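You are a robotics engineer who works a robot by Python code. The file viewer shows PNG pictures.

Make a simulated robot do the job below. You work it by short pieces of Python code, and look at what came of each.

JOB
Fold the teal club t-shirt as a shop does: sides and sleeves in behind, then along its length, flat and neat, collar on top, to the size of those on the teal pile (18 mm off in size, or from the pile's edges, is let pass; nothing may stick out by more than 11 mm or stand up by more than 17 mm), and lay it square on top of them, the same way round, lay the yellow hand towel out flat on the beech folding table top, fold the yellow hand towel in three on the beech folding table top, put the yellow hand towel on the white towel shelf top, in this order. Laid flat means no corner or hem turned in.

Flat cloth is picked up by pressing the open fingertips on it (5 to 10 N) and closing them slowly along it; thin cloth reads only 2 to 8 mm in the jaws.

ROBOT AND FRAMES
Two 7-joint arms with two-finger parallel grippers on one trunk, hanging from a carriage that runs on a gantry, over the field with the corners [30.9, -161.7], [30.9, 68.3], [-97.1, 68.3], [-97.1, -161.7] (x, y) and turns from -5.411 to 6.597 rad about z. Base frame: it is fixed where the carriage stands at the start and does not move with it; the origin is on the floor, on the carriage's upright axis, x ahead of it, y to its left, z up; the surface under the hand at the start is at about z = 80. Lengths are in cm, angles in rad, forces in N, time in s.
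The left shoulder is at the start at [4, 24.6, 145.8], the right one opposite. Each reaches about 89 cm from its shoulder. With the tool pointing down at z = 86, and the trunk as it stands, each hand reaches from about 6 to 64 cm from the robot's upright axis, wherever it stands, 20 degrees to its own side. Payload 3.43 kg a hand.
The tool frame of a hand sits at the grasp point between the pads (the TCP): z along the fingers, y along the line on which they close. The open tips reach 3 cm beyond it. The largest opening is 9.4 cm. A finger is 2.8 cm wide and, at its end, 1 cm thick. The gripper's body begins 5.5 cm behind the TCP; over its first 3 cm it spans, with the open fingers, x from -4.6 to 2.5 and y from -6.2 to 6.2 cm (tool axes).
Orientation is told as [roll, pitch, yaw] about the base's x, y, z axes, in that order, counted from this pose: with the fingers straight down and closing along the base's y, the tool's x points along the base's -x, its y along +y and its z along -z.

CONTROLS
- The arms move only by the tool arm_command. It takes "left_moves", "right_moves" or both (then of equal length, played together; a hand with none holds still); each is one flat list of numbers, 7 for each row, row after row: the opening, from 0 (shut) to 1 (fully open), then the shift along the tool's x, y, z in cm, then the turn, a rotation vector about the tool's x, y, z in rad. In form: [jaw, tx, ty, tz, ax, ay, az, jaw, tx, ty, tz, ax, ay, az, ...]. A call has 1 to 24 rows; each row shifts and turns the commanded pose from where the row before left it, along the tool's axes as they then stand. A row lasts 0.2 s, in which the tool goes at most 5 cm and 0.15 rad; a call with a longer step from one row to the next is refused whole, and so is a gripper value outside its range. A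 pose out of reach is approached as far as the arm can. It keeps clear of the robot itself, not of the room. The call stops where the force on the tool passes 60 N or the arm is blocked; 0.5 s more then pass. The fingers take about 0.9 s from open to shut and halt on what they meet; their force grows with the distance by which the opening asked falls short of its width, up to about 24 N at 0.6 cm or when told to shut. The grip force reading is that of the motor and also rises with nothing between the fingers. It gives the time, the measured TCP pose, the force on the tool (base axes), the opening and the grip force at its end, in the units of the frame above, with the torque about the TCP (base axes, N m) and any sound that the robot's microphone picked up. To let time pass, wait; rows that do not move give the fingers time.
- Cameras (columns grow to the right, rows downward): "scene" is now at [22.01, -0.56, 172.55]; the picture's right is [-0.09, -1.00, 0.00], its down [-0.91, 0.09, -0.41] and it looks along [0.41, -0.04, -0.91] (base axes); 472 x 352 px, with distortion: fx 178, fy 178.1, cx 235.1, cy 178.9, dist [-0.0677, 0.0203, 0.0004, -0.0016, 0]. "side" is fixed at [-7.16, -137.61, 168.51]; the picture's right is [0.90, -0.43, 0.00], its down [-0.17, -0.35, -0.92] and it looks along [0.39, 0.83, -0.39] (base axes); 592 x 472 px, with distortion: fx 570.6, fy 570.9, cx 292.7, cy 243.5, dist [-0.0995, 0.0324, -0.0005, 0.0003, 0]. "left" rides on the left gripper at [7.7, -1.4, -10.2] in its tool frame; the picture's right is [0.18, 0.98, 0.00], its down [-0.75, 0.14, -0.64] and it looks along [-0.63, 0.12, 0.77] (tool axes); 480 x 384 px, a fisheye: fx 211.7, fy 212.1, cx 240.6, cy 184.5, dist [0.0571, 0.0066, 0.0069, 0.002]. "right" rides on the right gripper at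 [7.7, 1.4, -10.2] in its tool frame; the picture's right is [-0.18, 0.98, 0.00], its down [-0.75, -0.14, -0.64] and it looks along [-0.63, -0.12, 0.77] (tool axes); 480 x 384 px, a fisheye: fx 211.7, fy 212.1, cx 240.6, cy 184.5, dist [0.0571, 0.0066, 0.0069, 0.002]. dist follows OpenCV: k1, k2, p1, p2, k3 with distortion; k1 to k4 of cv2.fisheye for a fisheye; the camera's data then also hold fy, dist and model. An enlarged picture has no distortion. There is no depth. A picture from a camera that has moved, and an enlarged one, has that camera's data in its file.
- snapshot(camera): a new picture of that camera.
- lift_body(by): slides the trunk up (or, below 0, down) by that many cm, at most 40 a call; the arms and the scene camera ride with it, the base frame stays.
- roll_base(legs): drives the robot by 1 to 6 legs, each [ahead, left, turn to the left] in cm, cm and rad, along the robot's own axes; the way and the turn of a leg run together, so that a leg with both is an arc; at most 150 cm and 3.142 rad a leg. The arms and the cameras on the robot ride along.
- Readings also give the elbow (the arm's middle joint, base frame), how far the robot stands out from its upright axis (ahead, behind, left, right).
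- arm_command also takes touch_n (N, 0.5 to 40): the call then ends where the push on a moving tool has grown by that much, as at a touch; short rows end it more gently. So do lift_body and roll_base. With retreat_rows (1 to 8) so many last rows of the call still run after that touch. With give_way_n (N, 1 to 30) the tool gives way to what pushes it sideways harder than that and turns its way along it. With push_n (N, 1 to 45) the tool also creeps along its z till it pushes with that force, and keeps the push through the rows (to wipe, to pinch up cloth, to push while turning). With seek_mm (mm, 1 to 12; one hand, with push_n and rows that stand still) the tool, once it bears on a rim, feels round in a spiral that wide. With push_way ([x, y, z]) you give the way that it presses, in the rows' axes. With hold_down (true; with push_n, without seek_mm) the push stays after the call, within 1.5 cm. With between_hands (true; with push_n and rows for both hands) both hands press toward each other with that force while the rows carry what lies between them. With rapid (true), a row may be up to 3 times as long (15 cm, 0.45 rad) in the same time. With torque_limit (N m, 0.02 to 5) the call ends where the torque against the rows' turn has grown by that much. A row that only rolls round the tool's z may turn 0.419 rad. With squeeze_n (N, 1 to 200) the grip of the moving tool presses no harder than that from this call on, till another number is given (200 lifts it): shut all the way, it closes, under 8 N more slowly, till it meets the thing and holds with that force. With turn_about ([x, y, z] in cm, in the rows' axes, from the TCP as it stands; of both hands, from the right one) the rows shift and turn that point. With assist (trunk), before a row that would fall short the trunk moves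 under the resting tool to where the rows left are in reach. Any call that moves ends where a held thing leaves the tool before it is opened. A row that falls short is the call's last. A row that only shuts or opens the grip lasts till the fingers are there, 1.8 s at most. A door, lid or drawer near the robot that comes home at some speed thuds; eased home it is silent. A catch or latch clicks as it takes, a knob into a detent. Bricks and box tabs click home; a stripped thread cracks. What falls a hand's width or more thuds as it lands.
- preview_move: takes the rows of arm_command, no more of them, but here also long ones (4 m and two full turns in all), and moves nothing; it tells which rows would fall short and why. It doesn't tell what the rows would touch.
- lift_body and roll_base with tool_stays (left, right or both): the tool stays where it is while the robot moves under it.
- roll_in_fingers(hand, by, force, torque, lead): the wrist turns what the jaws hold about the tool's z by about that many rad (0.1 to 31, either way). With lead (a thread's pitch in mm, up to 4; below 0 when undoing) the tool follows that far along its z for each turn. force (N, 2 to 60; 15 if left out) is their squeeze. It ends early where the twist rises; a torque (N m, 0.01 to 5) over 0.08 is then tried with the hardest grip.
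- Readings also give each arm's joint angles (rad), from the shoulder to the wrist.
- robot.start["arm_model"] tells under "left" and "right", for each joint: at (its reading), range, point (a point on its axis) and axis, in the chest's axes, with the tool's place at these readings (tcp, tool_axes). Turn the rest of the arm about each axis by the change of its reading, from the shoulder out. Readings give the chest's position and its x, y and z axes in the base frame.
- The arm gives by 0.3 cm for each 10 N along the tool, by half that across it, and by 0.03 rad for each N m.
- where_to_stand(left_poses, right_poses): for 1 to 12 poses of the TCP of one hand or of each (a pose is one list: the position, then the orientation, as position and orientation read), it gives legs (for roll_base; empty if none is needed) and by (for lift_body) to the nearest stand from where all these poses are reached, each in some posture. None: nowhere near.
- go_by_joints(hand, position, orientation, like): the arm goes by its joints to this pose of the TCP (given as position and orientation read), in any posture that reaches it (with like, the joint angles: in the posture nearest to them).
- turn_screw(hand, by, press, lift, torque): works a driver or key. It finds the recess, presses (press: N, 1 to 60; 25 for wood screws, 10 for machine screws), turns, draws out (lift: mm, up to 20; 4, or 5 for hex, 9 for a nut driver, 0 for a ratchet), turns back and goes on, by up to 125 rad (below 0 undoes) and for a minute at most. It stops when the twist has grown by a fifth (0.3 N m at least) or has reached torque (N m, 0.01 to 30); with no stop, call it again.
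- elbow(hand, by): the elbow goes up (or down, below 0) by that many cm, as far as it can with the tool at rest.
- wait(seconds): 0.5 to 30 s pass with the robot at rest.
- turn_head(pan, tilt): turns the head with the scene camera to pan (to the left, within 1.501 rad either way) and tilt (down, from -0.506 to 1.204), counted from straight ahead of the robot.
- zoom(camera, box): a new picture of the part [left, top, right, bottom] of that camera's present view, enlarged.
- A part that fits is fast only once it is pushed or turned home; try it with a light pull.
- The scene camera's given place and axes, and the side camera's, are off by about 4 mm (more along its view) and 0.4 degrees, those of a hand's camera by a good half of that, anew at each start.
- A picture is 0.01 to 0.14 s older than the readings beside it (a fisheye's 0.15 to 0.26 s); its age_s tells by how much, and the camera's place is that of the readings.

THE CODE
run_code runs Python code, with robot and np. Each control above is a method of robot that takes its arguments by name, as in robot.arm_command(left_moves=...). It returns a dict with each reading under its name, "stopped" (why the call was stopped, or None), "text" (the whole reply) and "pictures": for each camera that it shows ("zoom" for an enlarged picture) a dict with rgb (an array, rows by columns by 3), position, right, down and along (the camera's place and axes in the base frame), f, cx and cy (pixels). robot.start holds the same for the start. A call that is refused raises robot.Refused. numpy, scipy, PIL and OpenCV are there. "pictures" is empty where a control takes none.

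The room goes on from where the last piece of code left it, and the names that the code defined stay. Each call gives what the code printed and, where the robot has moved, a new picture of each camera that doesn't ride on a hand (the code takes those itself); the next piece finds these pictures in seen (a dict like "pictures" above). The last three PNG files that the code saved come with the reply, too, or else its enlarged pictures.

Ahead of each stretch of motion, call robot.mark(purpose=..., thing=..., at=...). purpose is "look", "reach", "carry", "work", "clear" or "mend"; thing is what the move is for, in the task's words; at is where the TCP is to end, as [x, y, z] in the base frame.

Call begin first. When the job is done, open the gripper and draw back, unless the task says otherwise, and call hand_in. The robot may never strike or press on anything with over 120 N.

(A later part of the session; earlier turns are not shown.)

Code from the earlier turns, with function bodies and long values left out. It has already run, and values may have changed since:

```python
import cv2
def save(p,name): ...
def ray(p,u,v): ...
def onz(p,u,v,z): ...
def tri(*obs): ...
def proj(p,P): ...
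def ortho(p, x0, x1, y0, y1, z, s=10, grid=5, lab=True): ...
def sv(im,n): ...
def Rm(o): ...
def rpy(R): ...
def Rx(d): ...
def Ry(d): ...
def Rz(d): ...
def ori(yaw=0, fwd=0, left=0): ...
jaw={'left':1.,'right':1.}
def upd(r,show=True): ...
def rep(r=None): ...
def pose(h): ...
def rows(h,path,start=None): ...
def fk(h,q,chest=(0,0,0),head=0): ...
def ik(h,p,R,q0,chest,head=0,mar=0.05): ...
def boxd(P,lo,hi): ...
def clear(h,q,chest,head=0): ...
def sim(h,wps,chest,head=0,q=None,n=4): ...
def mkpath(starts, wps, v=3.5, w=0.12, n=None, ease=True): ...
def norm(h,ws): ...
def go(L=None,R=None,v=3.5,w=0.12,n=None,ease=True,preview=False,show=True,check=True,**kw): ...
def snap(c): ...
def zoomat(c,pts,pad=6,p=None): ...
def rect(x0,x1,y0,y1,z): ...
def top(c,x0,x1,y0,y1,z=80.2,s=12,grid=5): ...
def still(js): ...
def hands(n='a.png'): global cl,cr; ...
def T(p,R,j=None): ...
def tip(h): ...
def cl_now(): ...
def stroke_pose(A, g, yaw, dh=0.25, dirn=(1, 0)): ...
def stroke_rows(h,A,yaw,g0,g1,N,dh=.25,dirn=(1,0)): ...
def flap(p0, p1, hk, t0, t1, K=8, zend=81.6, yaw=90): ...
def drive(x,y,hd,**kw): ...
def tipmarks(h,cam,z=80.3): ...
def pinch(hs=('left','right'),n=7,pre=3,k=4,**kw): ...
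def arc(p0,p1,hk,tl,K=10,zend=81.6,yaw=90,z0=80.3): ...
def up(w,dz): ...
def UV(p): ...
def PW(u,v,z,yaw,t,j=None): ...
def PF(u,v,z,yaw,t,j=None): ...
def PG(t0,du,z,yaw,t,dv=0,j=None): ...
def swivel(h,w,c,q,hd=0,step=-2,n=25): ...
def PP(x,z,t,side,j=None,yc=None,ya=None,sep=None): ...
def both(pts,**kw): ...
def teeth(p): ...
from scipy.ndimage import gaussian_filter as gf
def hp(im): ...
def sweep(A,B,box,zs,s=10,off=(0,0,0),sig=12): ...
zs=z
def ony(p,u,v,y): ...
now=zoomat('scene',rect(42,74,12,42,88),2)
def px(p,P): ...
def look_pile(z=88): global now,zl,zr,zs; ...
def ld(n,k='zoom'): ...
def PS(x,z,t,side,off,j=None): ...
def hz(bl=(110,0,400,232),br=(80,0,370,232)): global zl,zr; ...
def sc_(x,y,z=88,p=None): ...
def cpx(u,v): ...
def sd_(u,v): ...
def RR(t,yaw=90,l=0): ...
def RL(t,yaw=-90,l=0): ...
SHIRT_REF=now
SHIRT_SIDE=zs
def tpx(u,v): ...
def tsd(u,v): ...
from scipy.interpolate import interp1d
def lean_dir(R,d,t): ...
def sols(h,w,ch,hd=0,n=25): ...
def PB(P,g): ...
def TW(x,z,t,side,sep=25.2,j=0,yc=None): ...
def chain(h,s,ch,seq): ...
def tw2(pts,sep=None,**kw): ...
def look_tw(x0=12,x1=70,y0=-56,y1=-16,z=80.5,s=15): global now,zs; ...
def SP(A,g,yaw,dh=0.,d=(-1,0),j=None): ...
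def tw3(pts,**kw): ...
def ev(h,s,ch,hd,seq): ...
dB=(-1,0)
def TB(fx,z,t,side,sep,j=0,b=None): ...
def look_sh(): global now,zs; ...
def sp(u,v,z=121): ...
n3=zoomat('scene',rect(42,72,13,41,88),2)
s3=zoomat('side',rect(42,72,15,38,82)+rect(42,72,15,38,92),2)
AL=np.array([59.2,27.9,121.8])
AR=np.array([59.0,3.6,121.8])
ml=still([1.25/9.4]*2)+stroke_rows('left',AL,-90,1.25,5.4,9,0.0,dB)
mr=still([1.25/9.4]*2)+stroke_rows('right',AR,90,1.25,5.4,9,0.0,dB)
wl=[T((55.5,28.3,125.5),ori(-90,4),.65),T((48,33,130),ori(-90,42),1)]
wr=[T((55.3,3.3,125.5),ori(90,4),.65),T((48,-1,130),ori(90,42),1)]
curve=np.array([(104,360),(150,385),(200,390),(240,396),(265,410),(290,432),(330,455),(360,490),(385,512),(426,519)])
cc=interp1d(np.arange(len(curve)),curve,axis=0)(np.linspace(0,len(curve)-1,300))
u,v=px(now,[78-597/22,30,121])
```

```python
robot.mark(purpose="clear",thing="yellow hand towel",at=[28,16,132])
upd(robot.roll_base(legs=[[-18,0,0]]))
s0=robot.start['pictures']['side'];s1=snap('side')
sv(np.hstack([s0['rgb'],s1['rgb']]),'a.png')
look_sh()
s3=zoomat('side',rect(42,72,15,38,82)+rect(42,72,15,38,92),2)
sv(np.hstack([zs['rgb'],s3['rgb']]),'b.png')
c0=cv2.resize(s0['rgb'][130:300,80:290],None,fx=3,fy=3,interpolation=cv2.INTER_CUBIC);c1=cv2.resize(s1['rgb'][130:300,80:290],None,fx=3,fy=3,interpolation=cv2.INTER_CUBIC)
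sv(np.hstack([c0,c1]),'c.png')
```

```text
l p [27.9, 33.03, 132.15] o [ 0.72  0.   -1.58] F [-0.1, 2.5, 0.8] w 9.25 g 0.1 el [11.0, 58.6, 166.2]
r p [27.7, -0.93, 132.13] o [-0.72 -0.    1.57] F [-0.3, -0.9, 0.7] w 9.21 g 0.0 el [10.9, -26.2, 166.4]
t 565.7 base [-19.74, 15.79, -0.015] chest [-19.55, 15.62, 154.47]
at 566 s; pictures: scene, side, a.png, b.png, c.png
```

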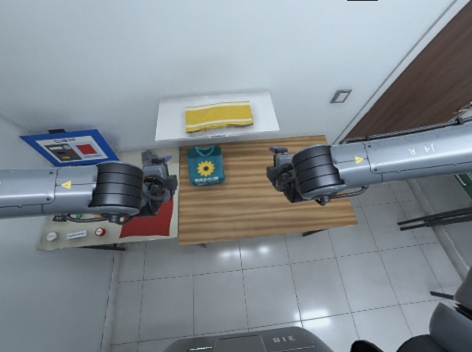

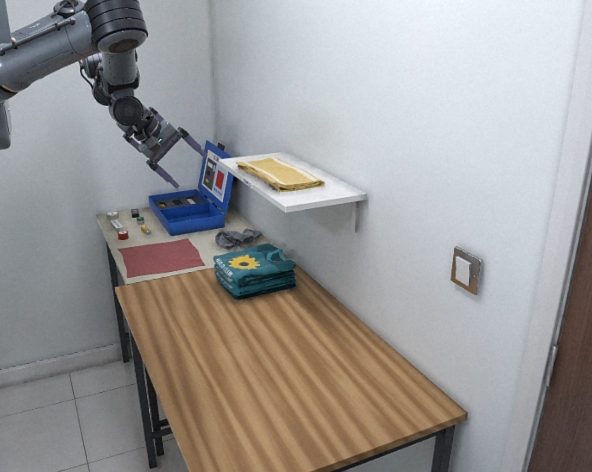

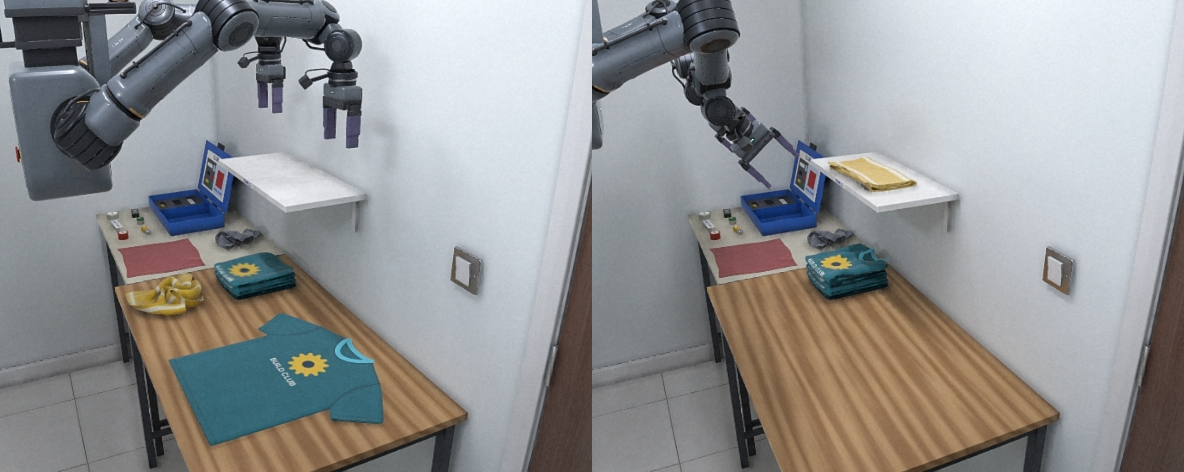

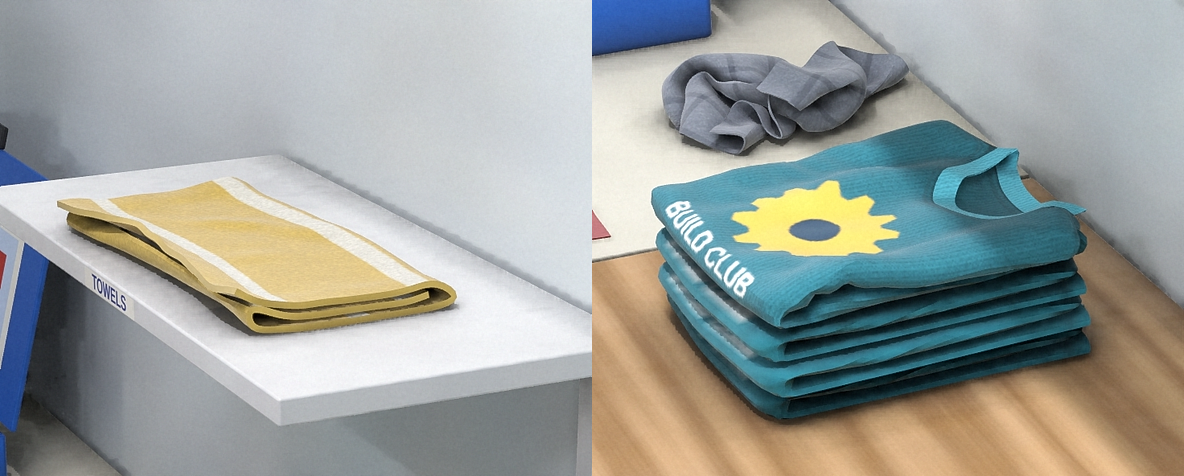

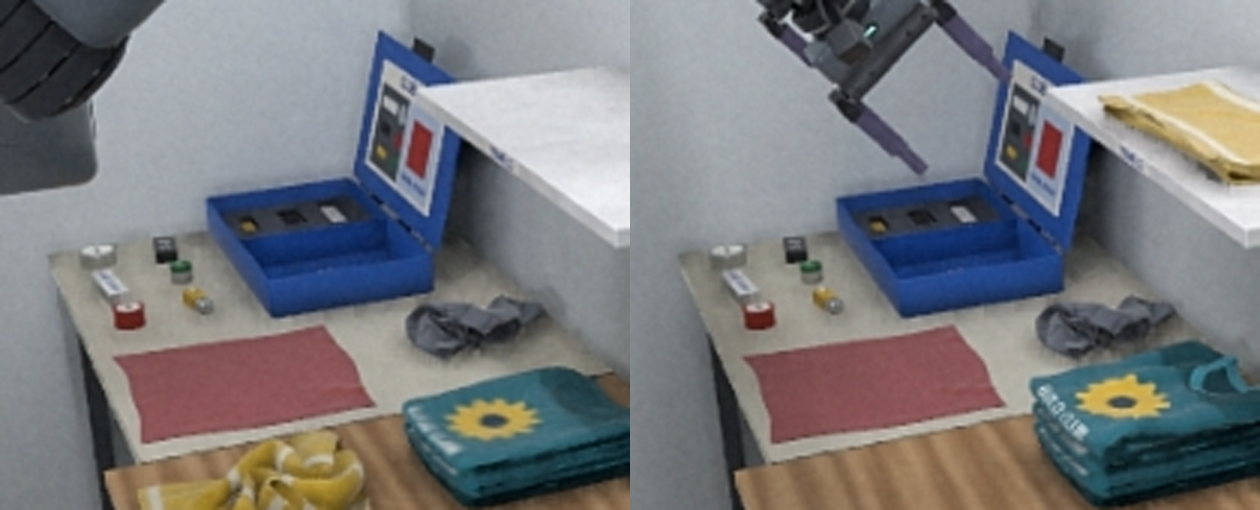

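Request:
hand_in()

```text
Handed in.
```

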